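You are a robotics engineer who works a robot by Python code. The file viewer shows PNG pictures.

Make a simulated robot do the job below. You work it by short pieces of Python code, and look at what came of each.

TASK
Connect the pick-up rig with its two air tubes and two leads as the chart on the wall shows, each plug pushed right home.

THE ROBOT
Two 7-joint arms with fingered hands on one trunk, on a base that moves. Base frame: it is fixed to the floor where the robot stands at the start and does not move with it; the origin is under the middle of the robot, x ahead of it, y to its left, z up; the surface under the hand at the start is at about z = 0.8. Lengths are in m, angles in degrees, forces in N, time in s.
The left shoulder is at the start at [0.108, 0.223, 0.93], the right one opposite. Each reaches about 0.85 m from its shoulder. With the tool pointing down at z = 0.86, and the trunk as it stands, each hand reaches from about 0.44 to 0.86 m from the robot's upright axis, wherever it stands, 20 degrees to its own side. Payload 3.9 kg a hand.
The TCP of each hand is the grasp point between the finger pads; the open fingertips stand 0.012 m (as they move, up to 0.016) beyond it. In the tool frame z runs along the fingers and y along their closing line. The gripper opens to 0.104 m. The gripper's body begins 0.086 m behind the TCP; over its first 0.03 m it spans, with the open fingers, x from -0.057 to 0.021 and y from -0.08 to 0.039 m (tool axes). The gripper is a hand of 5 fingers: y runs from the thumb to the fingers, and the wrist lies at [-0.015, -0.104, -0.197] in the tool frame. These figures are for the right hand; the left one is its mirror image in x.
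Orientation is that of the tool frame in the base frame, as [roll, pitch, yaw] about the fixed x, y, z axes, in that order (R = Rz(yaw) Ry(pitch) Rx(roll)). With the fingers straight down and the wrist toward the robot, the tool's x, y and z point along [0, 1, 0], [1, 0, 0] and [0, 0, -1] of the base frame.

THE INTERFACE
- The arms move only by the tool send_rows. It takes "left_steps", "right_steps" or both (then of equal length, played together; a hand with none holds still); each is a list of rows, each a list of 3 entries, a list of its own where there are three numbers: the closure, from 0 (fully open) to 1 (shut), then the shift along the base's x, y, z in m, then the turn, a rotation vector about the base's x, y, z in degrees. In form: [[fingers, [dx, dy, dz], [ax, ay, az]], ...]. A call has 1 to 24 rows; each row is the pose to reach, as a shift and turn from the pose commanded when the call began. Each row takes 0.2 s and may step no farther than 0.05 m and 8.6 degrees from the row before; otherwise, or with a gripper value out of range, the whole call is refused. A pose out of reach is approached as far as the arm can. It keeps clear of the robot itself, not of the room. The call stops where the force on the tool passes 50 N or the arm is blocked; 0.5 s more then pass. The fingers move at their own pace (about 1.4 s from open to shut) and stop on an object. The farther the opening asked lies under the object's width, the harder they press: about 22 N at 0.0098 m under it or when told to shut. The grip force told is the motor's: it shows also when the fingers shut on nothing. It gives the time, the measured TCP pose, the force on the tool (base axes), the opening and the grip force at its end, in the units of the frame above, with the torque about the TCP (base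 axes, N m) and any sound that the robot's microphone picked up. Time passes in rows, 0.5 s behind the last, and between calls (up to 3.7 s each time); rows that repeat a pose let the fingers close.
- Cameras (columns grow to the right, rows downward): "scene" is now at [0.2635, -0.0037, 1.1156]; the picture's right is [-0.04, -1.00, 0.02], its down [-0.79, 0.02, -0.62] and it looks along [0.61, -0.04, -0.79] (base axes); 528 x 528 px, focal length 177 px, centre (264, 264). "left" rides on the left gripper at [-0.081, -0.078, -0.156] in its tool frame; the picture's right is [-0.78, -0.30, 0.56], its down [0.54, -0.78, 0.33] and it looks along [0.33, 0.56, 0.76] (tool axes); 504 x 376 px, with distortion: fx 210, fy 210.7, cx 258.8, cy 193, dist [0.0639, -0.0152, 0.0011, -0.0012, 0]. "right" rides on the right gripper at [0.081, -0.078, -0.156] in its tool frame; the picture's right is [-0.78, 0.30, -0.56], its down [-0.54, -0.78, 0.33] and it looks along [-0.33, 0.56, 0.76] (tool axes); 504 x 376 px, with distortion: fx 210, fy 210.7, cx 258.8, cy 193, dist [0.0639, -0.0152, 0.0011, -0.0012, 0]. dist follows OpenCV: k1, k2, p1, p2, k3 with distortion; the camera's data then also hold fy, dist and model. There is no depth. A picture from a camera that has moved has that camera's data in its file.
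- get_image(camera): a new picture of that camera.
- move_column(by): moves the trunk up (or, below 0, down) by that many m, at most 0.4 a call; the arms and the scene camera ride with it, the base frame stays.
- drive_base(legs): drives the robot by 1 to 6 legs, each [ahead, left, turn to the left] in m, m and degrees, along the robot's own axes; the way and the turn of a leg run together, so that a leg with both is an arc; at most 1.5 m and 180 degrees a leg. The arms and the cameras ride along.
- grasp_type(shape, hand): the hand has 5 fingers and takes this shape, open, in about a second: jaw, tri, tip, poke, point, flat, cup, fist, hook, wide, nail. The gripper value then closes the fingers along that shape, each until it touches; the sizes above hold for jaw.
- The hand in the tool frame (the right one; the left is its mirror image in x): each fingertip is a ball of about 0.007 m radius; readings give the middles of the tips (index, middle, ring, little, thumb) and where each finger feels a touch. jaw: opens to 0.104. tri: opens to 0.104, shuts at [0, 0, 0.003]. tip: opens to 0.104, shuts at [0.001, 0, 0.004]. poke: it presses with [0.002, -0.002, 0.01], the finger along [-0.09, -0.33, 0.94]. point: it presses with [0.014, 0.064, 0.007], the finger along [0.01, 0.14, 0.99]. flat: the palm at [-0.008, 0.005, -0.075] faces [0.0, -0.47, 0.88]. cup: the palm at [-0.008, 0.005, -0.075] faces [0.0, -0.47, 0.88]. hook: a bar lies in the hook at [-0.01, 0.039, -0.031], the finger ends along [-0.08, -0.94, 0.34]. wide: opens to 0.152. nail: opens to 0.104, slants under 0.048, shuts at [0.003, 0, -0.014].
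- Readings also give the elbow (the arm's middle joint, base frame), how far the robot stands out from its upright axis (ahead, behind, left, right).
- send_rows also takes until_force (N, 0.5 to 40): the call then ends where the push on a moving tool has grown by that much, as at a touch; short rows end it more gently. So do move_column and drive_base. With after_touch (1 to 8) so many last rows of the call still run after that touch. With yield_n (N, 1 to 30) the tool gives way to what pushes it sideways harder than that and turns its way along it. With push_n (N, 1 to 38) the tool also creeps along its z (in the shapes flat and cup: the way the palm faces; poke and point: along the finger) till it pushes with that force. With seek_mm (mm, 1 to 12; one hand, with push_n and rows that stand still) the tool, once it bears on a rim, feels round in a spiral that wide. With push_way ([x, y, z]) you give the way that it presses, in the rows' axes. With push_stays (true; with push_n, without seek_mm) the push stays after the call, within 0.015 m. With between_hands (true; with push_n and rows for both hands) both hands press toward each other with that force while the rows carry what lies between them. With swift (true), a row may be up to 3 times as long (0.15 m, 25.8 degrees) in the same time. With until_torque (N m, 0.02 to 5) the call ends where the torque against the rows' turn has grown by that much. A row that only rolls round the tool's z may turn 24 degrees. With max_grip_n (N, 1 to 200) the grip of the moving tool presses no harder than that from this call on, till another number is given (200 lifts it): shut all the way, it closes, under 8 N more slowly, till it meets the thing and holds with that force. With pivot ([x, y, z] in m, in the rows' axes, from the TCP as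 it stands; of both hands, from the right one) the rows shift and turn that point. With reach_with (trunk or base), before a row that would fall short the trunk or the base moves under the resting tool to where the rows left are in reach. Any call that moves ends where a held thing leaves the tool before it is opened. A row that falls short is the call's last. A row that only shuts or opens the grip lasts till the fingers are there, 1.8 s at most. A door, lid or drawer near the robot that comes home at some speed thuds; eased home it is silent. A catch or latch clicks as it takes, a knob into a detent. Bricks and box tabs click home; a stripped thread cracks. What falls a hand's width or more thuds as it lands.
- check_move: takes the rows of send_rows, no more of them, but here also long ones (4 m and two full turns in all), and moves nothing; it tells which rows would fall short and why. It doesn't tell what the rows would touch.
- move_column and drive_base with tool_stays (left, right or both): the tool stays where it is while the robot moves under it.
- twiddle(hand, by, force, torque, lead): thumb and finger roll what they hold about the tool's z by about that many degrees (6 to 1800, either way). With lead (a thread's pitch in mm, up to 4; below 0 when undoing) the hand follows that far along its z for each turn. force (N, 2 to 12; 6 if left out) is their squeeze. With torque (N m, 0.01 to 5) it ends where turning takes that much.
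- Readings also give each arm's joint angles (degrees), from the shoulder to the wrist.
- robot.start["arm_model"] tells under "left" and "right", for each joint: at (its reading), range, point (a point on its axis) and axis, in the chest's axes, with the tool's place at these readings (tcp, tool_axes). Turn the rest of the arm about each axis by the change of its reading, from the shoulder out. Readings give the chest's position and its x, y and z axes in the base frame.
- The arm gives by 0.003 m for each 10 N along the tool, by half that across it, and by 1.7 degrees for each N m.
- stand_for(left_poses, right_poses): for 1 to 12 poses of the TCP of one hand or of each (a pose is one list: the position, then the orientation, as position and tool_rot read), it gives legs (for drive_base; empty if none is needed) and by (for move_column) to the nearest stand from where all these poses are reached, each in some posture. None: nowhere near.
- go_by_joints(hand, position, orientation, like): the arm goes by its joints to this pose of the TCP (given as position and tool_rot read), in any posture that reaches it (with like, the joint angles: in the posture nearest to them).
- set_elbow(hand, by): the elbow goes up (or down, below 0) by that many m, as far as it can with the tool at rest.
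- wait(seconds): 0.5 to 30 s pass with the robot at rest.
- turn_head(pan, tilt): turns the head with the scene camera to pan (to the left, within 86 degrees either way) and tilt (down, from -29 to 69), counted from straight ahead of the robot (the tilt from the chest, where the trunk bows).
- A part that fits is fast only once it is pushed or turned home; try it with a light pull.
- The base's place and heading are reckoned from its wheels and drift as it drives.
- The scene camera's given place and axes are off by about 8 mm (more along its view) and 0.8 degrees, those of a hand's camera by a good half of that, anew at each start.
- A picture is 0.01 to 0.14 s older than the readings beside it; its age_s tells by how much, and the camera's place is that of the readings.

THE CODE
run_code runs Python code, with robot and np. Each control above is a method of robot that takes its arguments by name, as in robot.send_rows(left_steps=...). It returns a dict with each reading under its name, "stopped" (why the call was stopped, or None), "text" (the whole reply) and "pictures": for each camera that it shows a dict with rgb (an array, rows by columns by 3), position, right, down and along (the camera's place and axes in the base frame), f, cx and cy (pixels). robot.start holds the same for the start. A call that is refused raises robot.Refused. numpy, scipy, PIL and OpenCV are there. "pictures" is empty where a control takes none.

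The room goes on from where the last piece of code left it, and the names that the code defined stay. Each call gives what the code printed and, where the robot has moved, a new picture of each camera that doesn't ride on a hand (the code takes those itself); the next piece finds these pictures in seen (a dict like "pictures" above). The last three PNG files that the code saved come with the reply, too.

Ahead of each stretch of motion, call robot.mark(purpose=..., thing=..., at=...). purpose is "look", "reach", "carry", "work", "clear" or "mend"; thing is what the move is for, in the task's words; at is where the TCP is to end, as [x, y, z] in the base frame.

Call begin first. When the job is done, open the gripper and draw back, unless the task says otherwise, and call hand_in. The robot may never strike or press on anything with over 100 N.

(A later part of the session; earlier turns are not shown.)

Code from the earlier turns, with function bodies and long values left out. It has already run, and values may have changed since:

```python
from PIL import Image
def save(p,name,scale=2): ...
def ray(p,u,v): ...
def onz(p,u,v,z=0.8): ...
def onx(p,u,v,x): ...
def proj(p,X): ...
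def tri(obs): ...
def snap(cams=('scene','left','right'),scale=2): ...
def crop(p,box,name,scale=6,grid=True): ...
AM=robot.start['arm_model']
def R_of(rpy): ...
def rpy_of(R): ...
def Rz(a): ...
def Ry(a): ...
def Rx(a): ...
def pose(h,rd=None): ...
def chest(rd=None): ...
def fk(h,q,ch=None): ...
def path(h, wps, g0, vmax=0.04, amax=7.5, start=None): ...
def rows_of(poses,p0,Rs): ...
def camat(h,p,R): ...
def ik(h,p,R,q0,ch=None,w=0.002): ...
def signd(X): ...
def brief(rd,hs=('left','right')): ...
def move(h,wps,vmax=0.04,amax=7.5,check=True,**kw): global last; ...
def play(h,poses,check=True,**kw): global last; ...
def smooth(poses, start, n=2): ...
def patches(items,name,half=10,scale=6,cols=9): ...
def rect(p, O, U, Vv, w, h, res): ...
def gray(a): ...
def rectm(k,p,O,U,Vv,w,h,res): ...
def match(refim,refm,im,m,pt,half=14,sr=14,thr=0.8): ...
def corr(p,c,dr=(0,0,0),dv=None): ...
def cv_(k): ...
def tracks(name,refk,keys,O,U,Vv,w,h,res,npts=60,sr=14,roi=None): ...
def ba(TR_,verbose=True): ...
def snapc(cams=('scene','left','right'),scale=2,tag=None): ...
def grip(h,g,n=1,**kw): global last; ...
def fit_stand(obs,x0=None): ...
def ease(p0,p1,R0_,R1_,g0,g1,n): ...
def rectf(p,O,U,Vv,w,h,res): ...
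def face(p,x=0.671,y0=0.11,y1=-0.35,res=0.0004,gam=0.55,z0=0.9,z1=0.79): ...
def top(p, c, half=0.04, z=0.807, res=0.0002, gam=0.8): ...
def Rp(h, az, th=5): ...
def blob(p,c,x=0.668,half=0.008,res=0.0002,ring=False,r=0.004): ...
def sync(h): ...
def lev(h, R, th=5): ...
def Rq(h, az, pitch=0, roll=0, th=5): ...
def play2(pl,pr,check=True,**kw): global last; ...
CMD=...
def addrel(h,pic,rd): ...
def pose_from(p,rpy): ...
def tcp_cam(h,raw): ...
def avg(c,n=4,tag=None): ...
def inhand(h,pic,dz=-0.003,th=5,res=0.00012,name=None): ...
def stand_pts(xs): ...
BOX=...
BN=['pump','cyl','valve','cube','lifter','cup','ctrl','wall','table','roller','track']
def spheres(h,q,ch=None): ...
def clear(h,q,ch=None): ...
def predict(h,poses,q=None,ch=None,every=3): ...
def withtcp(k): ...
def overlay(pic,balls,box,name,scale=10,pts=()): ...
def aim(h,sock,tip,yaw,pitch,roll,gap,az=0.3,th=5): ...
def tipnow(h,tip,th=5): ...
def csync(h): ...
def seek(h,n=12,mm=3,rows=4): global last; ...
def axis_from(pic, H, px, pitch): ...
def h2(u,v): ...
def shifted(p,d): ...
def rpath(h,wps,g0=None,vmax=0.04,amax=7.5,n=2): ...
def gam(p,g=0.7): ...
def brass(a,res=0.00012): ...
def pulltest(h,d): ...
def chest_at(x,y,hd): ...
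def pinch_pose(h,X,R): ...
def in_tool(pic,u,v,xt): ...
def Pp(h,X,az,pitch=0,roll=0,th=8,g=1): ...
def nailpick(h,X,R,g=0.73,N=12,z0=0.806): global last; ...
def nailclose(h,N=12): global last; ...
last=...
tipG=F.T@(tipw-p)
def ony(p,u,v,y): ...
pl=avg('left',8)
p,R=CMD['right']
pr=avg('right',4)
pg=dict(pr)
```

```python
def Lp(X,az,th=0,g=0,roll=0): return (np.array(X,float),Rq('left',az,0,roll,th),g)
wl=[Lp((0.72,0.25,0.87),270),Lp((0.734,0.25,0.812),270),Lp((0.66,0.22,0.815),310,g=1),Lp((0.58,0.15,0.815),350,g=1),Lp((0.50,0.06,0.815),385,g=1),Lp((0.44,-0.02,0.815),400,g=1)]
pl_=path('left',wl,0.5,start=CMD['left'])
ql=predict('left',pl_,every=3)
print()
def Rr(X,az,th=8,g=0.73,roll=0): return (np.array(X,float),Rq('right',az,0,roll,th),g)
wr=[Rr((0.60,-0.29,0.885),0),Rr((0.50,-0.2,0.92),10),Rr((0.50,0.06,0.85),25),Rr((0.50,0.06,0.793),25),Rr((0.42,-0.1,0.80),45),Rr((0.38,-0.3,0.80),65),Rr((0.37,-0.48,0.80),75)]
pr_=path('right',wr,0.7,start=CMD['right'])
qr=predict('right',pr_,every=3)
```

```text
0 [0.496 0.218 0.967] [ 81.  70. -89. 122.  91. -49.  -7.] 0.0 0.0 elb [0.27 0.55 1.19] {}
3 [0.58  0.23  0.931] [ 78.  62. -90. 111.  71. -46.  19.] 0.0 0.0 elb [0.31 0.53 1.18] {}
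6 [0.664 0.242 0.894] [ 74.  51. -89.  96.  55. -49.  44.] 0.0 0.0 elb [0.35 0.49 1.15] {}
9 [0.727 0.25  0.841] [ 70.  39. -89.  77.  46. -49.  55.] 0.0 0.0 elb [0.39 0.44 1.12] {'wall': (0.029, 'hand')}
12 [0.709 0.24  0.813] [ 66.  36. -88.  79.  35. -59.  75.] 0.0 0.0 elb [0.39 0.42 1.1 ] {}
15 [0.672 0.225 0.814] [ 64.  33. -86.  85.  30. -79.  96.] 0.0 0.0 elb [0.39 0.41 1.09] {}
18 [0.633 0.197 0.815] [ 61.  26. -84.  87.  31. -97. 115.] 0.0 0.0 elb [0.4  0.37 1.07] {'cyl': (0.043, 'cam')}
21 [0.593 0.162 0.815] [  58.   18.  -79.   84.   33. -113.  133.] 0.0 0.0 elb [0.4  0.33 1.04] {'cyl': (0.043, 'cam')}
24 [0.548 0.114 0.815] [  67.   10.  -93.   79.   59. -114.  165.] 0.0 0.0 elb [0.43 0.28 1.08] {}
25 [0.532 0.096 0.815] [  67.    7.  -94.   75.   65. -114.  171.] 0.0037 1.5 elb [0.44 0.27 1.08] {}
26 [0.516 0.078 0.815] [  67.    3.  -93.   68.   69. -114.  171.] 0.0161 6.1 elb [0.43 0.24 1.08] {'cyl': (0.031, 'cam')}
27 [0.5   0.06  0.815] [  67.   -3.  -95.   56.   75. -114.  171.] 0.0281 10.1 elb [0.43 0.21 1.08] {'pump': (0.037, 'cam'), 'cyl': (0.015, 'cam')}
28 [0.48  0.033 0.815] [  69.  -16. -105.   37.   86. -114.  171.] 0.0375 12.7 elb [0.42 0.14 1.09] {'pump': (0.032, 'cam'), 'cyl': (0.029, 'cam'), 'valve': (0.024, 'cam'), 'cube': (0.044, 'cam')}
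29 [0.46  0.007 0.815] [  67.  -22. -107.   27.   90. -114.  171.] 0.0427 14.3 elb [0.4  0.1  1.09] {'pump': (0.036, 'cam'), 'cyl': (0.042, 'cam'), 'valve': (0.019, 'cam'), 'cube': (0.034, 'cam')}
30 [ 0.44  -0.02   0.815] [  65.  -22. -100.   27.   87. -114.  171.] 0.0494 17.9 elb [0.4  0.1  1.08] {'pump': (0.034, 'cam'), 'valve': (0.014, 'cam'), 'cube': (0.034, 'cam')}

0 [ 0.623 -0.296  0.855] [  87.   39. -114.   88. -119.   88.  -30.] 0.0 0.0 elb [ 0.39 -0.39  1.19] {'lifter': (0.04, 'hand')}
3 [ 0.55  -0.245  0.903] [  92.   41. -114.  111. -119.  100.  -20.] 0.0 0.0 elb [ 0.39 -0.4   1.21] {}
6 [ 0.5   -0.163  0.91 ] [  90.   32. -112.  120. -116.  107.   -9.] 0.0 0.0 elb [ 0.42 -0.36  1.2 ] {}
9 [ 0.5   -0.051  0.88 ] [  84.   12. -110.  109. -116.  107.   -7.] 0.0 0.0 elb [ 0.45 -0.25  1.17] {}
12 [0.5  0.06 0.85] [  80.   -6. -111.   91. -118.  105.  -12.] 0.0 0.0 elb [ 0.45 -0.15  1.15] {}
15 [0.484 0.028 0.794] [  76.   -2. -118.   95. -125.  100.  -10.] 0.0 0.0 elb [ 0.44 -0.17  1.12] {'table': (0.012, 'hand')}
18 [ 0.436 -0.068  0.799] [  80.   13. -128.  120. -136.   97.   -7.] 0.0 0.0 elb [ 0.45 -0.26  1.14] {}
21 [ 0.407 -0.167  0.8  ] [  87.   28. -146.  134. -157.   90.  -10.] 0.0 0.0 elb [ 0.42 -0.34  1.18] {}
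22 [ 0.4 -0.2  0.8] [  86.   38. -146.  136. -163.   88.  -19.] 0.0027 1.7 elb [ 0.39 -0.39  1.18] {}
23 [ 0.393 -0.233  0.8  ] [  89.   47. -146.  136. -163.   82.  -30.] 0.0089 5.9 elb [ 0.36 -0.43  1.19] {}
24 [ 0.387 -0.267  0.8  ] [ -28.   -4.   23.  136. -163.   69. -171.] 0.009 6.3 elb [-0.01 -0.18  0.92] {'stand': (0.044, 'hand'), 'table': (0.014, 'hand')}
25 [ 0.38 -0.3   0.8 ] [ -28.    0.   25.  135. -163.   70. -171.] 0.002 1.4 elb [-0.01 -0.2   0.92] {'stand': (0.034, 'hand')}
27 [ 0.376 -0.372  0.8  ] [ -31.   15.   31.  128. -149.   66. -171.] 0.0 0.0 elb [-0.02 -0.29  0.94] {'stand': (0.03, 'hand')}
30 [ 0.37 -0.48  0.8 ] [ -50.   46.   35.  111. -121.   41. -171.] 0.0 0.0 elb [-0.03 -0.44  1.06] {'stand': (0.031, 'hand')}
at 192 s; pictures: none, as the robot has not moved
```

```python
def trial(h,wps,q=None,start=None,every=4,vmax=0.04):
    ps=path(h,wps,0.7,start=start or CMD[h],vmax=vmax); return predict(h,ps,q=q,every=every)
print('normal grip, positive branch')
w=[Rr((0.60,-0.29,0.885),0),Rr((0.50,-0.1,0.92),90),Rr((0.52,0.08,0.85),180),Rr((0.52,0.08,0.793),190),Rr((0.42,-0.1,0.81),205),Rr((0.38,-0.3,0.81),215),Rr((0.37,-0.48,0.80),225)]
trial('right',w)
print('to B, stand parked')
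skB=np.array([0.671,-0.4486,0.8395])
for roll in(0,-10,-20):
  for th in (8,):
    q=np.array(last['right_joint angles'])
    for y in(-0.30,-0.35,-0.40,-0.4486):
        a,B=aim('right',[0.671,y,0.85],tipG,0,0,roll,0.012,th=th); q=predict('right',[(a,B,1)],q=q)
    a,B=aim('right',skB,tipG,0,0,roll,-0.01,th=th); q=predict('right',[(a,B,1)],q=q); print()
```

```text
normal grip, positive branch
0 [ 0.623 -0.296  0.855] [  87.   39. -114.   88. -119.   88.  -30.] 0.0 0.0 elb [ 0.39 -0.39  1.19] {'lifter': (0.04, 'hand')}
4 [ 0.575 -0.242  0.894] [  93.   43. -117.  111. -128.   90.  -34.] 0.0 0.0 elb [ 0.38 -0.41  1.21] {'stand': (0.043, 'hand')}
8 [ 0.542 -0.179  0.905] [  96.   45. -121.  125. -139.   82.  -48.] 0.0 0.0 elb [ 0.37 -0.42  1.23] {}
12 [ 0.508 -0.116  0.917] [  99.   45. -124.  132. -146.   68.  -65.] 0.0 0.0 elb [ 0.37 -0.42  1.24] {}
16 [ 0.505 -0.055  0.903] [ 101.   39. -127.  126. -147.   45.  -85.] 0.0 0.0 elb [ 0.39 -0.39  1.25] {}
20 [0.512 0.005 0.879] [ 106.   23. -138.  111. -139.   15. -104.] 0.0 0.0 elb [ 0.43 -0.32  1.28] {}
24 [0.518 0.065 0.856] [ 106.    4. -146.   90. -163.  -17.  -90.] 0.0001 0.1 elb [ 0.45 -0.21  1.28] {}
26 [0.52  0.08  0.822] [  99.    0. -146.   81. -163.  -25. -101.] 0.0029 3.4 elb [ 0.46 -0.19  1.24] {}
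27 [0.52  0.08  0.793] [  94.    0. -146.   76. -163.  -28. -108.] 0.0044 5.7 elb [ 0.46 -0.19  1.22] {'table': (0.014, 'hand')}
28 [0.503 0.05  0.796] [  95.    5. -146.   83. -163.  -26. -113.] 0.0058 6.9 elb [ 0.46 -0.22  1.22] {}
29 [0.487 0.02  0.799] [  96.   11. -146.   89. -163.  -24. -119.] 0.0086 8.8 elb [ 0.45 -0.25  1.23] {}
30 [ 0.47  -0.01   0.802] [  96.   16. -146.   95. -163.  -21. -125.] 0.0133 11.3 elb [ 0.45 -0.28  1.23] {}
31 [ 0.453 -0.04   0.804] [  96.   23. -146.  101. -163.  -18. -132.] 0.02 14.4 elb [ 0.44 -0.31  1.23] {}
32 [ 0.437 -0.07   0.807] [  95.   29. -146.  106. -163.  -14. -140.] 0.0284 17.8 elb [ 0.42 -0.35  1.22] {}
33 [ 0.42 -0.1   0.81] [  94.   35. -146.  112. -163.   -8. -148.] 0.0378 21.4 elb [ 0.4  -0.38  1.21] {}
34 [ 0.413 -0.133  0.81 ] [  92.   42. -146.  115. -163.   -4. -156.] 0.0464 24.9 elb [ 0.38 -0.41  1.2 ] {'table': (0.012, 'hand')}
35 [ 0.407 -0.167  0.81 ] [  97.   40. -146.  126. -142.   21. -171.] 0.0535 26.5 elb [ 0.39 -0.4   1.22] {}
36 [ 0.4  -0.2   0.81] [  95.   44. -146.  128. -145.   25. -171.] 0.0645 30.1 elb [ 0.37 -0.42  1.22] {'table': (0.012, 'hand')}
37 [ 0.393 -0.233  0.81 ] [  93.   48. -146.  129. -149.   29. -171.] 0.076 34.1 elb [ 0.36 -0.44  1.21] {'table': (0.005, 'hand')}
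38 [ 0.387 -0.267  0.81 ] [  87.   60. -146.  121. -163.   12. -171.] 0.0897 37.4 elb [ 0.3  -0.47  1.19] {'table': (-0.012, 'hand')}
39 [ 0.38 -0.3   0.81] [  86.   62. -146.  119. -163.   13. -171.] 0.1029 41.0 elb [ 0.29 -0.48  1.18] {'table': (-0.016, 'hand')}
40 [ 0.378 -0.336  0.808] [  51.   33. -146.    3. -163. -114. -155.] 0.1015 32.6 elb [ 0.33 -0.37  1.02] {'stand': (-0.04, 'fore'), 'table': (-0.023, 'hand')}
41 [ 0.376 -0.372  0.806] [  50.   37. -146.    3. -163. -114. -161.] 0.0917 32.5 elb [ 0.32 -0.39  1.03] {'stand': (-0.044, 'fore'), 'table': (-0.018, 'hand')}
42 [ 0.374 -0.408  0.804] [  49.   41. -146.    3. -163. -114. -167.] 0.0795 32.7 elb [ 0.31 -0.4   1.03] {'stand': (-0.039, 'wrist'), 'table': (-0.018, 'hand')}
43 [ 0.372 -0.444  0.802] [  49.   44. -146.    3. -163. -114. -171.] 0.0649 33.2 elb [ 0.3  -0.42  1.04] {'stand': (-0.044, 'wrist'), 'table': (-0.018, 'hand')}
44 [ 0.37 -0.48  0.8 ] [  49.   47. -146.    3. -163. -114. -171.] 0.0469 34.4 elb [ 0.29 -0.43  1.05] {'stand': (-0.028, 'wrist'), 'table': (-0.013, 'hand')}
to B, stand parked
0 [ 0.633 -0.304  0.836] [  85.   37. -115.   84. -122.   86.  -31.] 0.0 0.0 elb [ 0.4  -0.38  1.18] {'lifter': (0.023, 'hand'), 'ctrl': (0.037, 'hand')}
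0 [ 0.633 -0.354  0.836] [  85.   42. -116.   83. -123.   83.  -36.] 0.0 0.0 elb [ 0.38 -0.41  1.18] {'stand': (0.016, 'fore'), 'lifter': (0.023, 'hand'), 'ctrl': (0.029, 'hand')}
0 [ 0.633 -0.404  0.836] [  86.   47. -117.   81. -124.   78.  -41.] 0.0 0.0 elb [ 0.36 -0.43  1.18] {'stand': (-0.022, 'fore'), 'lifter': (0.039, 'hand'), 'ctrl': (0.025, 'hand')}
0 [ 0.633 -0.452  0.836] [  86.   51. -118.   77. -124.   74.  -46.] 0.0 0.0 elb [ 0.35 -0.44  1.19] {'stand': (-0.037, 'fore'), 'ctrl': (0.025, 'hand')}
0 [ 0.655 -0.452  0.825] [  84.   46. -117.   69. -122.   71.  -49.] 0.0 0.0 elb [ 0.36 -0.42  1.18] {'stand': (-0.04, 'fore'), 'ctrl': (0.002, 'hand')}

0 [ 0.633 -0.306  0.837] [  84.   32. -119.   81. -125.   93.  -28.] 0.0 0.0 elb [ 0.41 -0.36  1.17] {'lifter': (0.022, 'hand'), 'ctrl': (0.043, 'hand')}
0 [ 0.633 -0.356  0.837] [  85.   37. -120.   82. -127.   89.  -32.] 0.0 0.0 elb [ 0.4  -0.38  1.18] {'stand': (0.032, 'fore'), 'lifter': (0.022, 'hand'), 'cup': (0.035, 'cam'), 'ctrl': (0.031, 'hand')}
0 [ 0.633 -0.406  0.837] [  86.   42. -121.   80. -128.   85.  -36.] 0.0 0.0 elb [ 0.38 -0.41  1.18] {'stand': (0.0, 'fore'), 'lifter': (0.034, 'hand'), 'cup': (0.031, 'cam'), 'ctrl': (0.025, 'hand')}
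0 [ 0.633 -0.455  0.837] [  86.   46. -122.   77. -129.   80.  -40.] 0.0 0.0 elb [ 0.37 -0.42  1.18] {'stand': (-0.039, 'fore'), 'ctrl': (0.024, 'hand')}
0 [ 0.655 -0.455  0.826] [  84.   42. -122.   69. -128.   77.  -42.] 0.0 0.0 elb [ 0.38 -0.41  1.17] {'stand': (-0.031, 'fore'), 'cup': (0.043, 'cam'), 'ctrl': (0.002, 'hand')}

0 [ 0.633 -0.308  0.838] [  83.   26. -122.   78. -127.   99.  -26.] 0.0 0.0 elb [ 0.43 -0.33  1.16] {'lifter': (0.022, 'hand')}
0 [ 0.633 -0.358  0.838] [  84.   32. -124.   78. -129.   95.  -29.] 0.0 0.0 elb [ 0.41 -0.36  1.17] {'lifter': (0.022, 'hand'), 'cup': (0.03, 'cam'), 'ctrl': (0.032, 'hand')}
0 [ 0.633 -0.408  0.838] [  85.   37. -126.   78. -131.   91.  -32.] 0.0 0.0 elb [ 0.4  -0.38  1.17] {'stand': (0.009, 'hand'), 'lifter': (0.03, 'hand'), 'cup': (0.01, 'cam'), 'ctrl': (0.027, 'hand')}
0 [ 0.633 -0.457  0.838] [  85.   41. -127.   76. -133.   86.  -35.] 0.0 0.0 elb [ 0.38 -0.4   1.18] {'stand': (-0.017, 'fore'), 'cup': (0.02, 'cam'), 'ctrl': (0.024, 'hand')}
0 [ 0.655 -0.457  0.827] [  83.   37. -126.   67. -132.   83.  -38.] 0.0 0.0 elb [ 0.4  -0.38  1.17] {'stand': (-0.026, 'fore'), 'lifter': (0.04, 'hand'), 'cup': (0.011, 'cam'), 'ctrl': (0.002, 'hand')}
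at 192 s; pictures: none, as the robot has not moved
```

```python
wl=[Lp((0.72,0.235,0.87),270),Lp((0.734,0.235,0.812),270),Lp((0.68,0.205,0.812),300,g=1),Lp((0.60,0.14,0.812),340,g=1,roll=-4),Lp((0.53,0.085,0.813),362,g=1,roll=-12),Lp((0.50,0.06,0.814),370,g=1,roll=-18)]
pl_=path('left',wl,0.5,start=CMD['left'])
ql=predict('left',pl_,every=3)
for (X,az) in (((0.52,0.08),5),((0.50,0.06),12)):
  for endaz,roll in((45,15),(35,12)):
    print('R',X,az,endaz,roll)
    w=[Rr((0.60,-0.29,0.885),0),Rr((0.50,-0.1,0.92),5),Rr((*X,0.85),az),Rr((*X,0.793),az),Rr((0.43,-0.1,0.81),az+12,roll=roll/2),Rr((0.385,-0.3,0.81),endaz-5,roll=roll),Rr((0.375,-0.48,0.80),endaz,roll=roll)]
    trial('right',w)
```

```text
0 [0.496 0.217 0.967] [ 81.  70. -89. 122.  91. -49.  -7.] 0.0 0.0 elb [0.27 0.55 1.19] {}
3 [0.58  0.224 0.931] [ 78.  61. -90. 111.  70. -46.  21.] 0.0 0.0 elb [0.31 0.52 1.18] {}
6 [0.664 0.23  0.894] [ 74.  49. -89.  96.  53. -50.  45.] 0.0 0.0 elb [0.36 0.48 1.15] {}
9 [0.727 0.235 0.841] [ 70.  37. -89.  77.  45. -51.  57.] 0.0 0.0 elb [0.39 0.43 1.12] {'wall': (0.029, 'hand')}
12 [0.707 0.22  0.812] [ 66.  34. -88.  79.  34. -62.  78.] 0.0 0.0 elb [0.4  0.41 1.1 ] {}
15 [0.667 0.194 0.812] [ 63.  28. -86.  84.  30. -83. 100.] 0.0 0.0 elb [0.4  0.38 1.08] {'cyl': (0.042, 'cam')}
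18 [0.627 0.162 0.812] [  60.   21.  -82.   84.   32. -100.  119.] 0.0 0.0 elb [0.41 0.35 1.06] {'cyl': (0.042, 'cam')}
21 [0.582 0.126 0.812] [  56.   16.  -77.   84.   36. -112.  137.] 0.0 0.0 elb [0.4  0.32 1.04] {}
24 [0.53  0.085 0.813] [  56.   14.  -79.   88.   49. -114.  162.] 0.0 0.0 elb [0.4  0.3  1.04] {}
26 [0.5   0.06  0.814] [  51.   14.  -74.   93.   49. -114.  171.] 0.0017 0.7 elb [0.39 0.31 1.01] {}
R (0.52, 0.08) 5 45 15
0 [ 0.623 -0.296  0.855] [  87.   39. -114.   88. -119.   88.  -30.] 0.0 0.0 elb [ 0.39 -0.39  1.19] {'lifter': (0.04, 'hand')}
4 [ 0.55  -0.195  0.903] [  90.   33. -111.  108. -114.  104.  -13.] 0.0 0.0 elb [ 0.41 -0.36  1.2 ] {}
8 [ 0.504 -0.064  0.906] [  86.   13. -106.  105. -107.  112.    1.] 0.0 0.0 elb [ 0.45 -0.25  1.18] {}
12 [0.52 0.08 0.85] [  78.  -13. -108.   72. -109.  108.   -5.] 0.0 0.0 elb [ 0.44 -0.11  1.14] {}
16 [0.49  0.02  0.799] [  75.   -2. -113.   88. -115.  102.    0.] 0.0 0.0 elb [ 0.44 -0.17  1.12] {'table': (0.015, 'hand')}
20 [ 0.43 -0.1   0.81] [  79.   22. -121.  121. -125.   97.    4.] 0.0 0.0 elb [ 0.43 -0.3   1.14] {}
24 [ 0.4   -0.233  0.81 ] [  90.   53. -140.  135. -148.   77.  -18.] 0.0 0.0 elb [ 0.34 -0.45  1.2 ] {}
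28 [ 0.381 -0.372  0.806] [ 100.   92. -145.  127. -150.   54.  -67.] 0.0 0.0 elb [ 0.13 -0.52  1.2 ] {'stand': (0.024, 'hand')}
31 [ 0.375 -0.48   0.8  ] [  97.  103. -135.  112. -133.   40.  -99.] 0.0 0.0 elb [ 0.07 -0.52  1.19] {'stand': (0.02, 'hand'), 'table': (0.012, 'hand')}
R (0.52, 0.08) 5 35 12
0 [ 0.623 -0.296  0.855] [  87.   39. -114.   88. -119.   88.  -30.] 0.0 0.0 elb [ 0.39 -0.39  1.19] {'lifter': (0.04, 'hand')}
4 [ 0.55  -0.195  0.903] [  90.   33. -111.  108. -114.  104.  -13.] 0.0 0.0 elb [ 0.41 -0.36  1.2 ] {}
8 [ 0.504 -0.064  0.906] [  86.   13. -106.  105. -107.  112.    1.] 0.0 0.0 elb [ 0.45 -0.25  1.18] {}
12 [0.52 0.08 0.85] [  78.  -13. -108.   72. -109.  108.   -5.] 0.0 0.0 elb [ 0.44 -0.11  1.14] {}
16 [0.49  0.02  0.799] [  75.   -2. -113.   87. -115.  102.    0.] 0.0 0.0 elb [ 0.44 -0.17  1.12] {'table': (0.015, 'hand')}
20 [ 0.43 -0.1   0.81] [  79.   20. -121.  120. -125.   98.    5.] 0.0 0.0 elb [ 0.43 -0.3   1.14] {}
24 [ 0.4   -0.233  0.81 ] [  88.   49. -138.  135. -146.   83.  -10.] 0.0 0.0 elb [ 0.35 -0.44  1.19] {}
28 [ 0.381 -0.372  0.806] [  98.   87. -146.  130. -155.   61.  -50.] 0.0 0.0 elb [ 0.15 -0.52  1.2 ] {'stand': (0.032, 'hand')}
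31 [ 0.375 -0.48   0.8  ] [  97.  102. -137.  115. -144.   45.  -80.] 0.0 0.0 elb [ 0.07 -0.52  1.19] {'stand': (0.029, 'hand'), 'table': (0.013, 'hand')}
R (0.5, 0.06) 12 45 15
0 [ 0.623 -0.296  0.855] [  87.   39. -114.   88. -119.   88.  -30.] 0.0 0.0 elb [ 0.39 -0.39  1.19] {'lifter': (0.04, 'hand')}
4 [ 0.55  -0.195  0.903] [  90.   33. -111.  108. -114.  104.  -13.] 0.0 0.0 elb [ 0.41 -0.36  1.2 ] {}
8 [ 0.5   -0.068  0.906] [  86.   14. -107.  107. -108.  111.    1.] 0.0 0.0 elb [ 0.45 -0.26  1.18] {}
12 [0.5  0.06 0.85] [  79.   -8. -109.   84. -111.  108.   -4.] 0.0 0.0 elb [ 0.44 -0.13  1.14] {}
16 [ 0.472 -0.004  0.8  ] [  76.    3. -116.   99. -119.  100.   -1.] 0.0 0.0 elb [ 0.45 -0.2   1.12] {}
20 [ 0.422 -0.133  0.81 ] [  83.   29. -127.  127. -134.   91.   -3.] 0.0 0.0 elb [ 0.42 -0.34  1.16] {}
24 [ 0.392 -0.267  0.81 ] [  95.   62. -146.  135. -153.   69.  -28.] 0.0 0.0 elb [ 0.29 -0.48  1.21] {'stand': (0.034, 'hand')}
28 [ 0.379 -0.408  0.804] [  99.   97. -141.  123. -146.   49.  -78.] 0.0 0.0 elb [ 0.1  -0.52  1.19] {'stand': (0.023, 'hand')}
30 [ 0.375 -0.48   0.8  ] [  97.  103. -135.  112. -133.   40.  -99.] 0.0 0.0 elb [ 0.07 -0.52  1.19] {'stand': (0.02, 'hand'), 'table': (0.012, 'hand')}
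R (0.5, 0.06) 12 35 12
0 [ 0.623 -0.296  0.855] [  87.   39. -114.   88. -119.   88.  -30.] 0.0 0.0 elb [ 0.39 -0.39  1.19] {'lifter': (0.04, 'hand')}
4 [ 0.55  -0.195  0.903] [  90.   33. -111.  108. -114.  104.  -13.] 0.0 0.0 elb [ 0.41 -0.36  1.2 ] {}
8 [ 0.5   -0.068  0.906] [  86.   14. -107.  107. -108.  111.    1.] 0.0 0.0 elb [ 0.45 -0.26  1.18] {}
12 [0.5  0.06 0.85] [  79.   -8. -109.   84. -111.  108.   -4.] 0.0 0.0 elb [ 0.44 -0.13  1.14] {}
16 [ 0.472 -0.004  0.8  ] [  76.    3. -116.   98. -119.  101.   -0.] 0.0 0.0 elb [ 0.45 -0.2   1.12] {}
20 [ 0.422 -0.133  0.81 ] [  82.   27. -127.  127. -133.   93.   -1.] 0.0 0.0 elb [ 0.42 -0.34  1.16] {}
24 [ 0.392 -0.267  0.81 ] [  93.   58. -145.  135. -151.   76.  -17.] 0.0 0.0 elb [ 0.31 -0.47  1.2 ] {'stand': (0.039, 'hand')}
28 [ 0.379 -0.408  0.804] [  99.   95. -143.  125. -153.   56.  -61.] 0.0 0.0 elb [ 0.11 -0.52  1.2 ] {'stand': (0.031, 'hand')}
30 [ 0.375 -0.48   0.8  ] [  97.  102. -137.  115. -144.   45.  -80.] 0.0 0.0 elb [ 0.07 -0.52  1.19] {'stand': (0.029, 'hand'), 'table': (0.013, 'hand')}
at 192 s; pictures: none, as the robot has not moved
```

```python
p,R=CMD['right']
robot.mark(purpose='clear',thing='green plug in LIFTER SENSE',at=[0.585,-0.285,0.89])
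p1=p+[0.003,-0.001,0]
play('right',[(p1,R,0.88),(p1,R,0.76),(p1,R,0.76)],check=False)
print(last['right_fingertips'])
up=-R[:,2]
wps=[(p1+up*0.035,R,0.76),(np.array([0.585,-0.28,0.89]),Rq('right',0,0,0,8),0.73)]
play('right',rpath('right',wps,vmax=0.025))
print(last['right_fingertips'])
pr=avg('right',8); save(pr,'r.png',2)
pg=dict(pr); pg['rgb']=255*(np.clip(np.array(pr['rgb'],float)/255,0,1))**0.7
Image.fromarray(top(pg,(0.655,-0.275),half=0.05,z=0.840,res=0.00012)).save('a.png')
```

```text
right p [0.6491, -0.3031, 0.8268] rot [-174.9, -7.8, -3.1] F [0.0, 0.6, 0.3] T [-0.02, -0.04, -0.03] w 0.0255 ff 0.0 q [83.2, 36.6, -112.6, 78.0, -117.9, 82.4, -33.9]
t 193.8 stopped None {'left_mean force': [0.17, 0.22, -0.07], 'right_mean force': [0.02, -0.16, -0.21], "right joints allow a turn about the tool's z of": [90.0, -150.0]}
[[0.0021, 0.0201, -0.0129], [-0.0078, -0.0031, -0.0481], [-0.0249, -0.0075, -0.0567], [-0.0357, -0.0082, -0.0628], [0.0017, -0.0199, -0.0158]]
right p [0.5836, -0.2804, 0.8913] rot [-179.7, -8.3, -0.3] F [-0.1, 0.0, -0.7] T [-0.01, -0.03, 0.02] w 0.0276 ff 0.0 q [90.5, 42.5, -113.2, 101.3, -119.0, 96.4, -24.1]
t 195.3 stopped None {"right joints allow a turn about the tool's z of": [220.0, -120.0]}
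[[0.0022, 0.0217, -0.013], [-0.0078, -0.0031, -0.0481], [-0.0252, -0.0067, -0.0546], [-0.0359, -0.0078, -0.0621], [0.0023, -0.0219, -0.0153]]
at 195 s; pictures: scene, r.png, a.png
```

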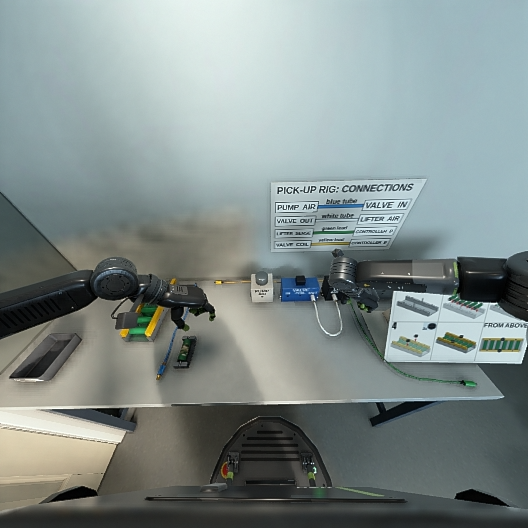

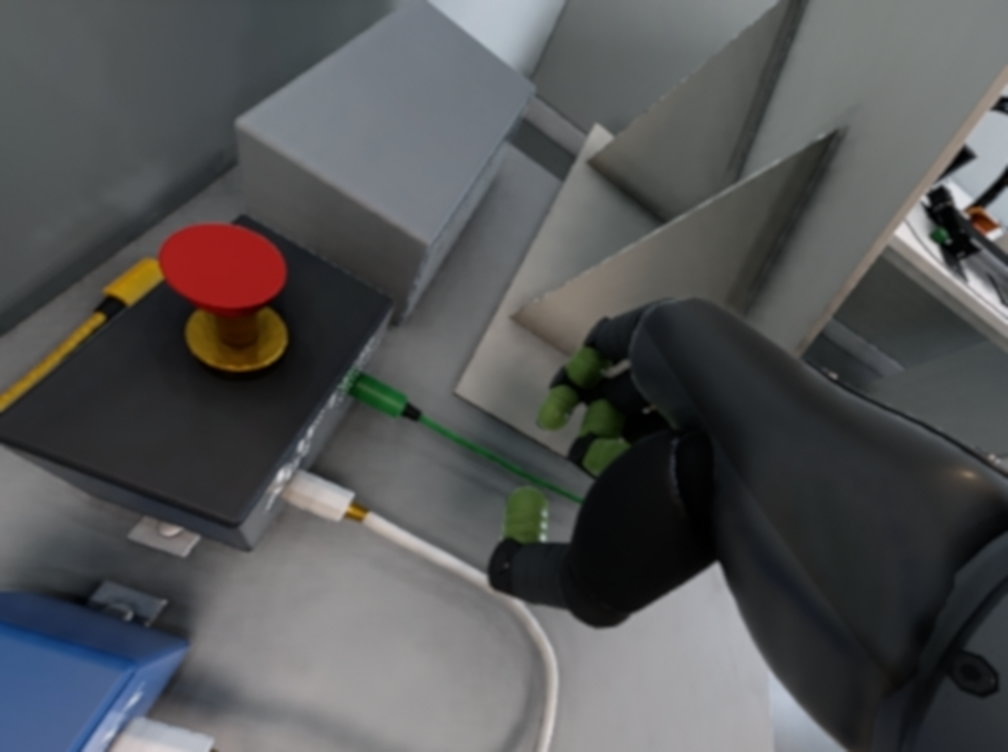

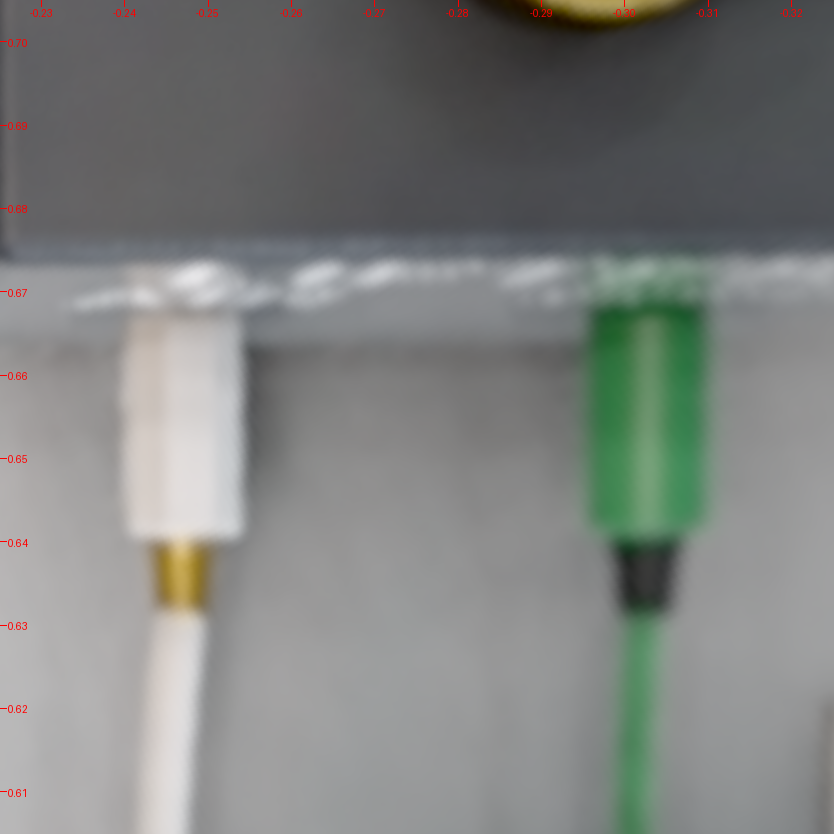

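```python
robot.mark(purpose='reach',thing='yellow lead plug by the wall',at=[0.734,0.235,0.812])
csync('left')
ps_=ease(CMD['left'][0],(0.715,0.235,0.862),CMD['left'][1],Rq('left',270,0,0,0),0.5,0,12)
ps_=[(p,R,max(0,0.5-0.07*(i+1))) for i,(p,R,g) in enumerate(ps_)]
play('left',ps_)
print(last['left_fingertips'])
pl=avg('left',8); save(pl,'l.png',2)
Image.fromarray(top(pl,(0.75,0.22),half=0.09,z=0.8076,res=0.0002)).save('a.png')
```

```text
left p [0.7158, 0.2352, 0.8616] rot [179.9, -0.2, 89.9] F [-0.4, 0.3, 0.1] T [0.01, 0.0, -0.03] w 0.0988 ff 0.0 q [72.2, 40.1, -89.0, 83.1, 44.9, -53.9, 58.5]
t 198.5 stopped None {"left joints allow a turn about the tool's z of": [90.0, -100.0]}
[[0.0004, 0.0597, 0.0019], [0.0079, -0.0038, -0.0481], [0.0254, -0.0071, -0.055], [0.0357, -0.0081, -0.0626], [-0.0003, -0.0595, 0.0018]]
at 199 s; pictures: scene, l.png, a.png
```

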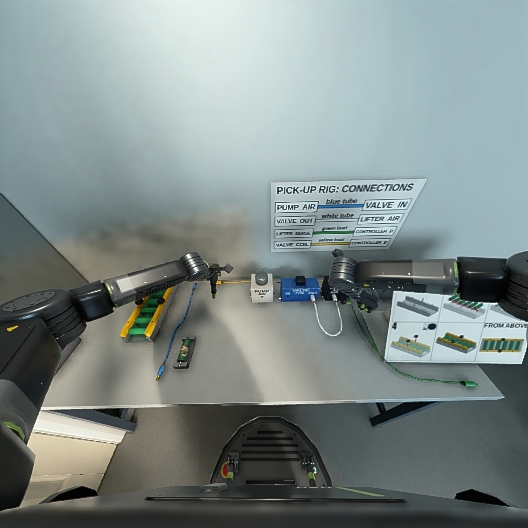

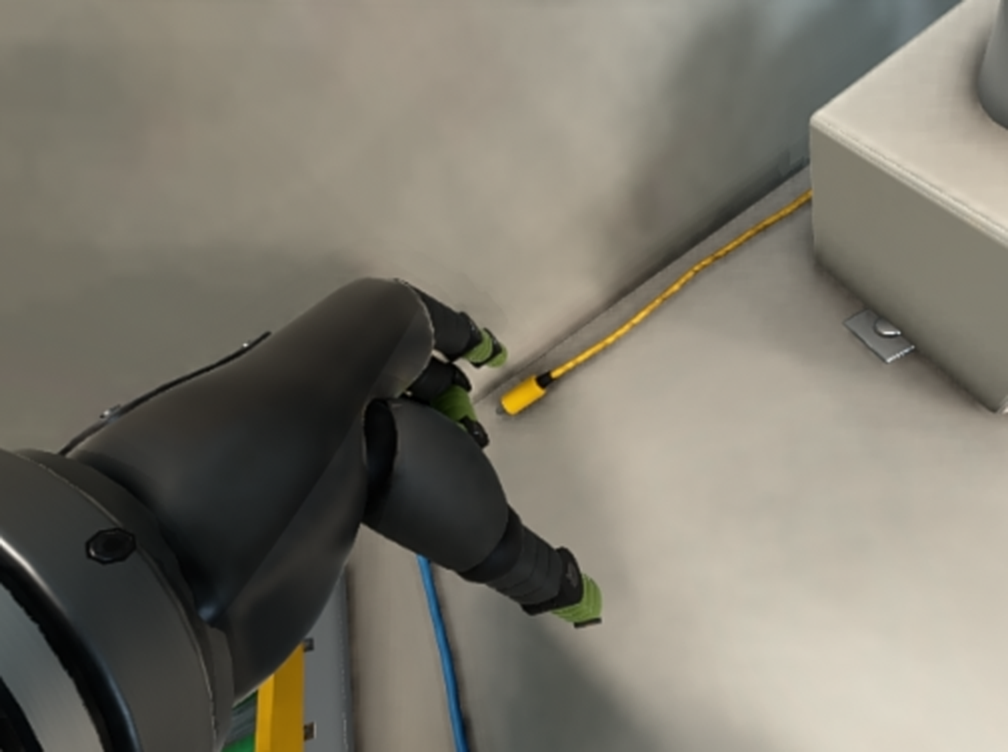

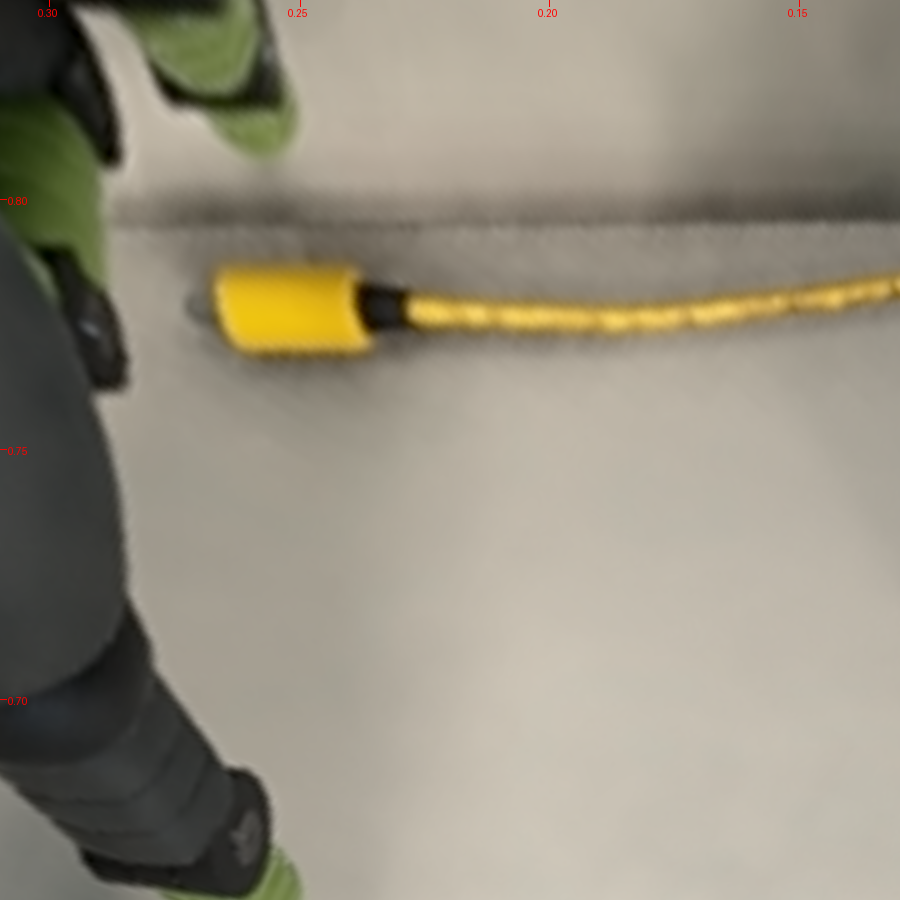

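```python
R=Rq('left',270,0,0,0); CMD['left']=pl['tcp']
ps_=rpath('left',[((0.728,0.2315,0.838),R,0)],vmax=0.015,n=0)
play('left',ps_)
move('left',[((0.7295,0.231,0.813),R,0)],vmax=0.005,until_force=3,check=False)
pl=avg('left',4); save(pl,'l.png',2)
Image.fromarray(top(pl,(0.75,0.22),half=0.09,z=0.8076,res=0.0002)).save('a.png')
```

```text
left p [0.7257, 0.2318, 0.8384] rot [-180.0, 0.1, 89.8] F [0.2, 0.2, 0.0] T [0.04, 0.02, 0.0] w 0.0988 ff 0.0 q [70.1, 37.3, -88.9, 77.5, 44.6, -50.5, 57.4]
t 199.4 stopped None {"left joints allow a turn about the tool's z of": [80.0, -100.0]}
left p [0.7286, 0.23, 0.8139] rot [-180.0, 0.1, 89.8] F [0.3, -0.3, 0.4] T [0.03, -0.06, -0.01] w 0.0925 ff 0.0 q [67.7, 35.6, -88.9, 74.1, 42.8, -47.9, 57.7]
t 201.2 stopped None {"left joints allow a turn about the tool's z of": [20.0, -90.0]}
at 203 s; pictures: scene, l.png, a.png
```

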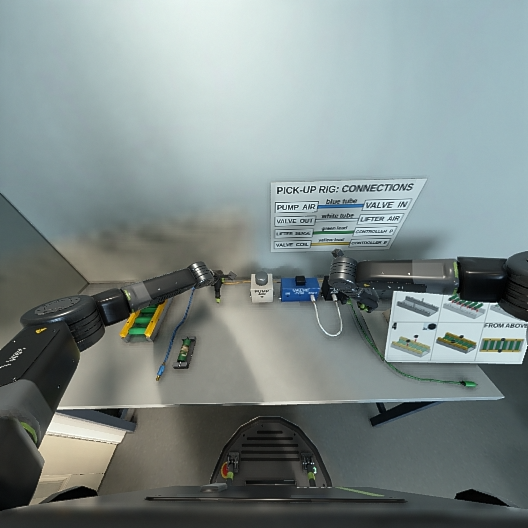

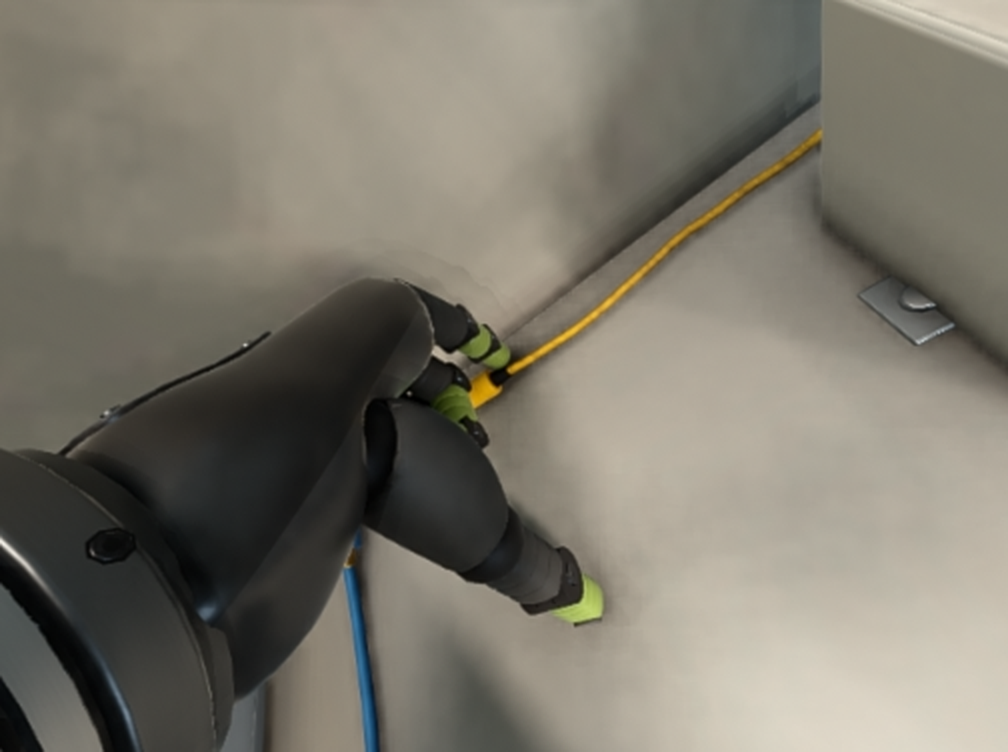

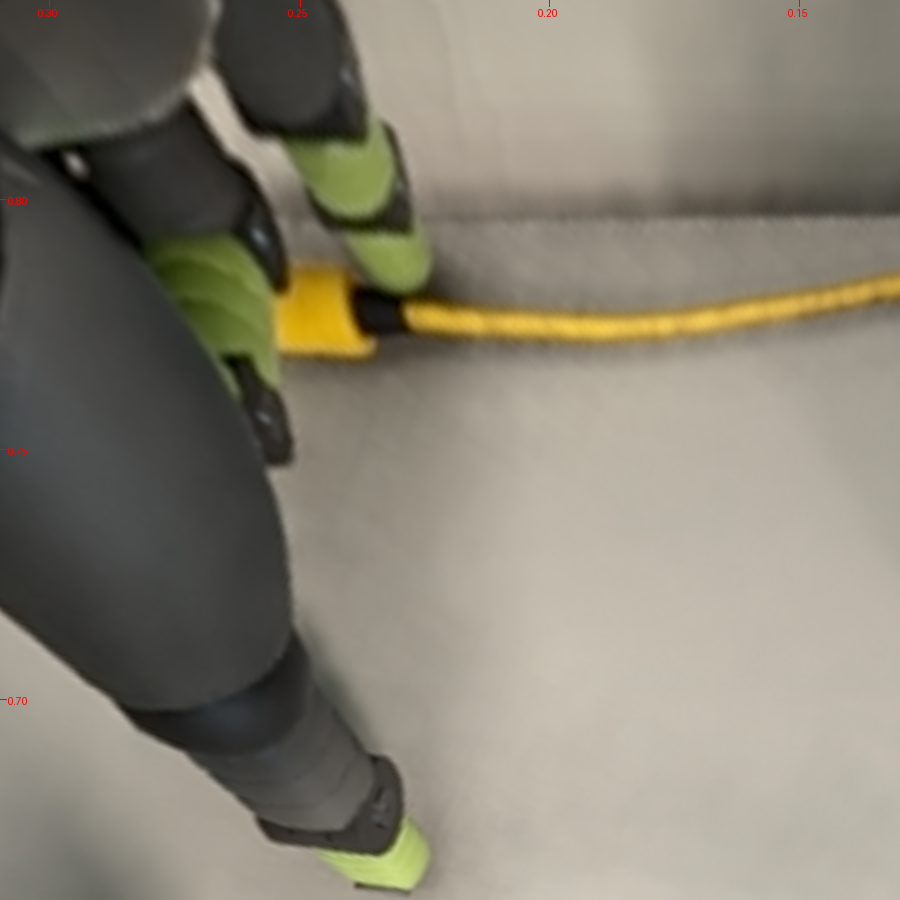

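```python
p,R=CMD['left']
ps_=[(p+[0,-0.005*((k+1)/8)**2,-0.0005],R,min(1,(k+1)/8)) for k in range(8)]; ps_.append(ps_[-1])
play('left',ps_,check=False,max_grip_n=7)
print(last['left_fingertips'])
pl=avg('left',4); save(pl,'l.png',2)
Image.fromarray(top(pl,(0.73,0.21),half=0.07,z=0.8076,res=0.00016)).save('a.png')
```

```text
left p [0.7281, 0.2271, 0.8117] rot [-180.0, 0.1, 89.8] F [0.2, 0.0, 0.8] T [0.01, 0.04, 0.0] w 0.0066 ff 7.1 q [67.5, 34.9, -88.8, 73.5, 42.5, -48.0, 57.9]
t 214.8 stopped None {'left_touch': [None, None, None, None, [-0.0015, -0.0107, 0.0087]], "left joints allow a turn about the tool's z of": [20.0, -90.0]}
[[-0.0013, 0.008, 0.003], [0.0095, -0.0041, -0.0483], [0.0252, -0.0068, -0.0555], [0.0357, -0.0081, -0.0626], [-0.0004, -0.0115, 0.0032]]
at 215 s; pictures: scene, l.png, a.png
```

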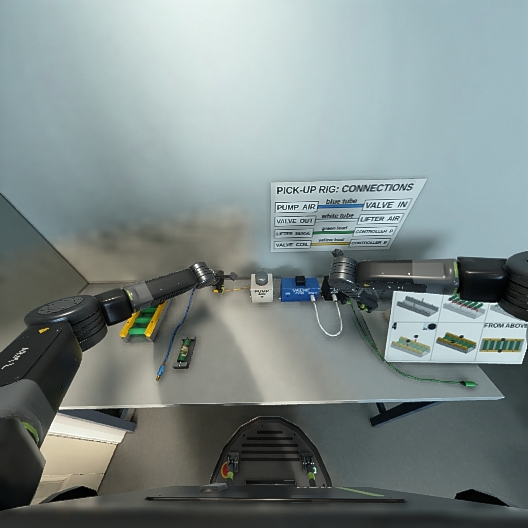

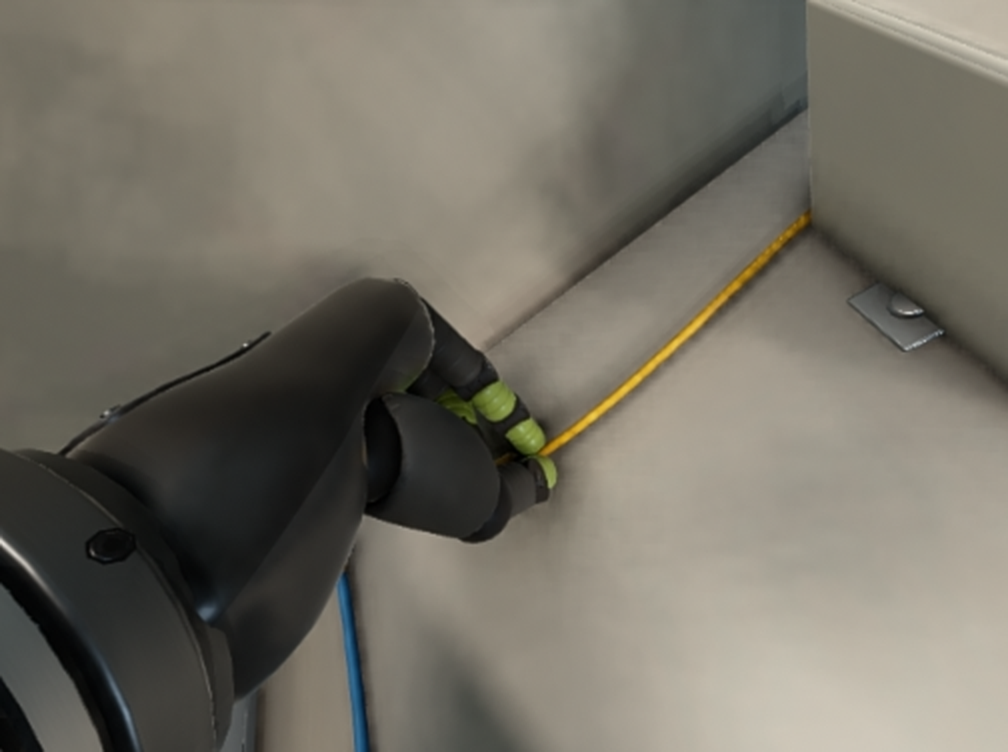

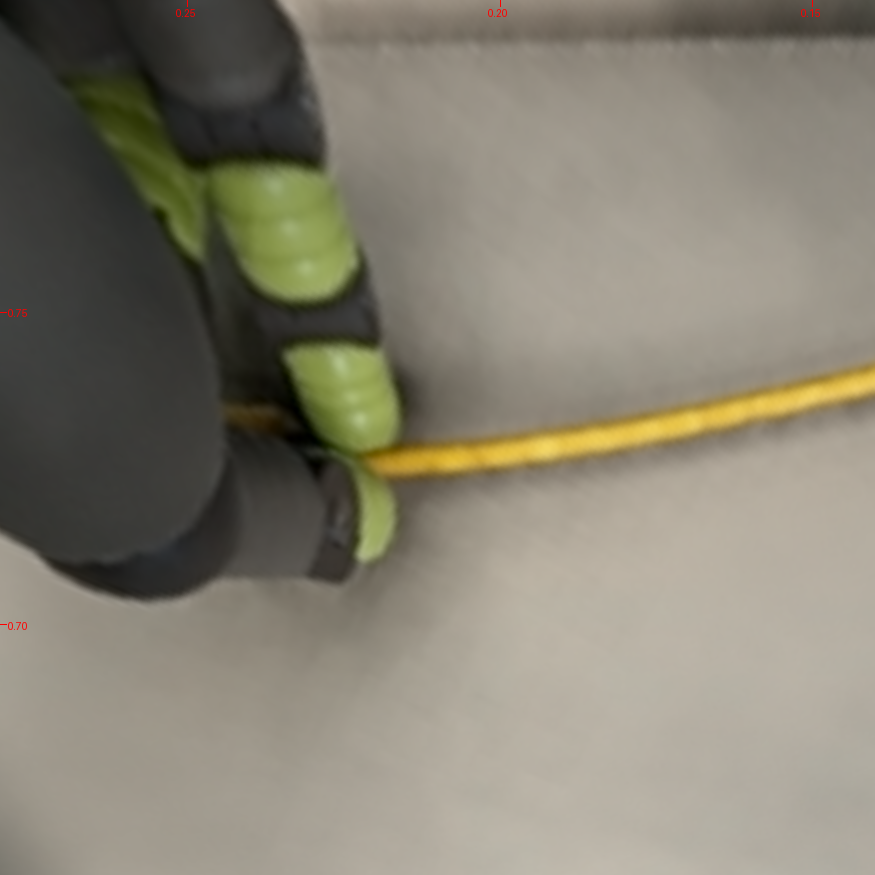

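```python
robot.mark(purpose='carry',thing='yellow lead out from behind the boxes',at=[0.535,0.083,0.8145])
wl=[Lp((0.68,0.21,0.813),300,g=1),Lp((0.605,0.15,0.8135),340,g=1,roll=-4),Lp((0.535,0.083,0.8145),362,g=1,roll=-12)]
ps_=rpath('left',wl,vmax=0.02,amax=6.5)
play('left',ps_)
print(last['left_fingertips'])
pl=avg('left',4); save(pl,'l.png',2)
ps=avg('scene',4); crop(ps,(130,250,350,410),'s.png',5)
```

```text
left p [0.5334, 0.0814, 0.8153] rot [-168.1, -0.1, -177.6] F [0.9, -0.3, -0.8] T [-0.01, 0.01, 0.01] w 0.0042 ff 5.0 q [56.1, 12.9, -77.4, 87.1, 48.2, -115.4, 161.0]
t 219.7 stopped None {'left_touch': [[-0.0006, 0.0019, 0.0059], None, None, None, [-0.0005, -0.0037, 0.0048]], "left joints allow a turn about the tool's z of": [360.0, -10.0]}
[[-0.0019, 0.0074, 0.0035], [0.0082, -0.0033, -0.0556], [0.0254, -0.0055, -0.063], [0.0362, -0.0063, -0.0679], [-0.0001, -0.0084, 0.0012]]
at 220 s; pictures: scene, l.png, s.png
```

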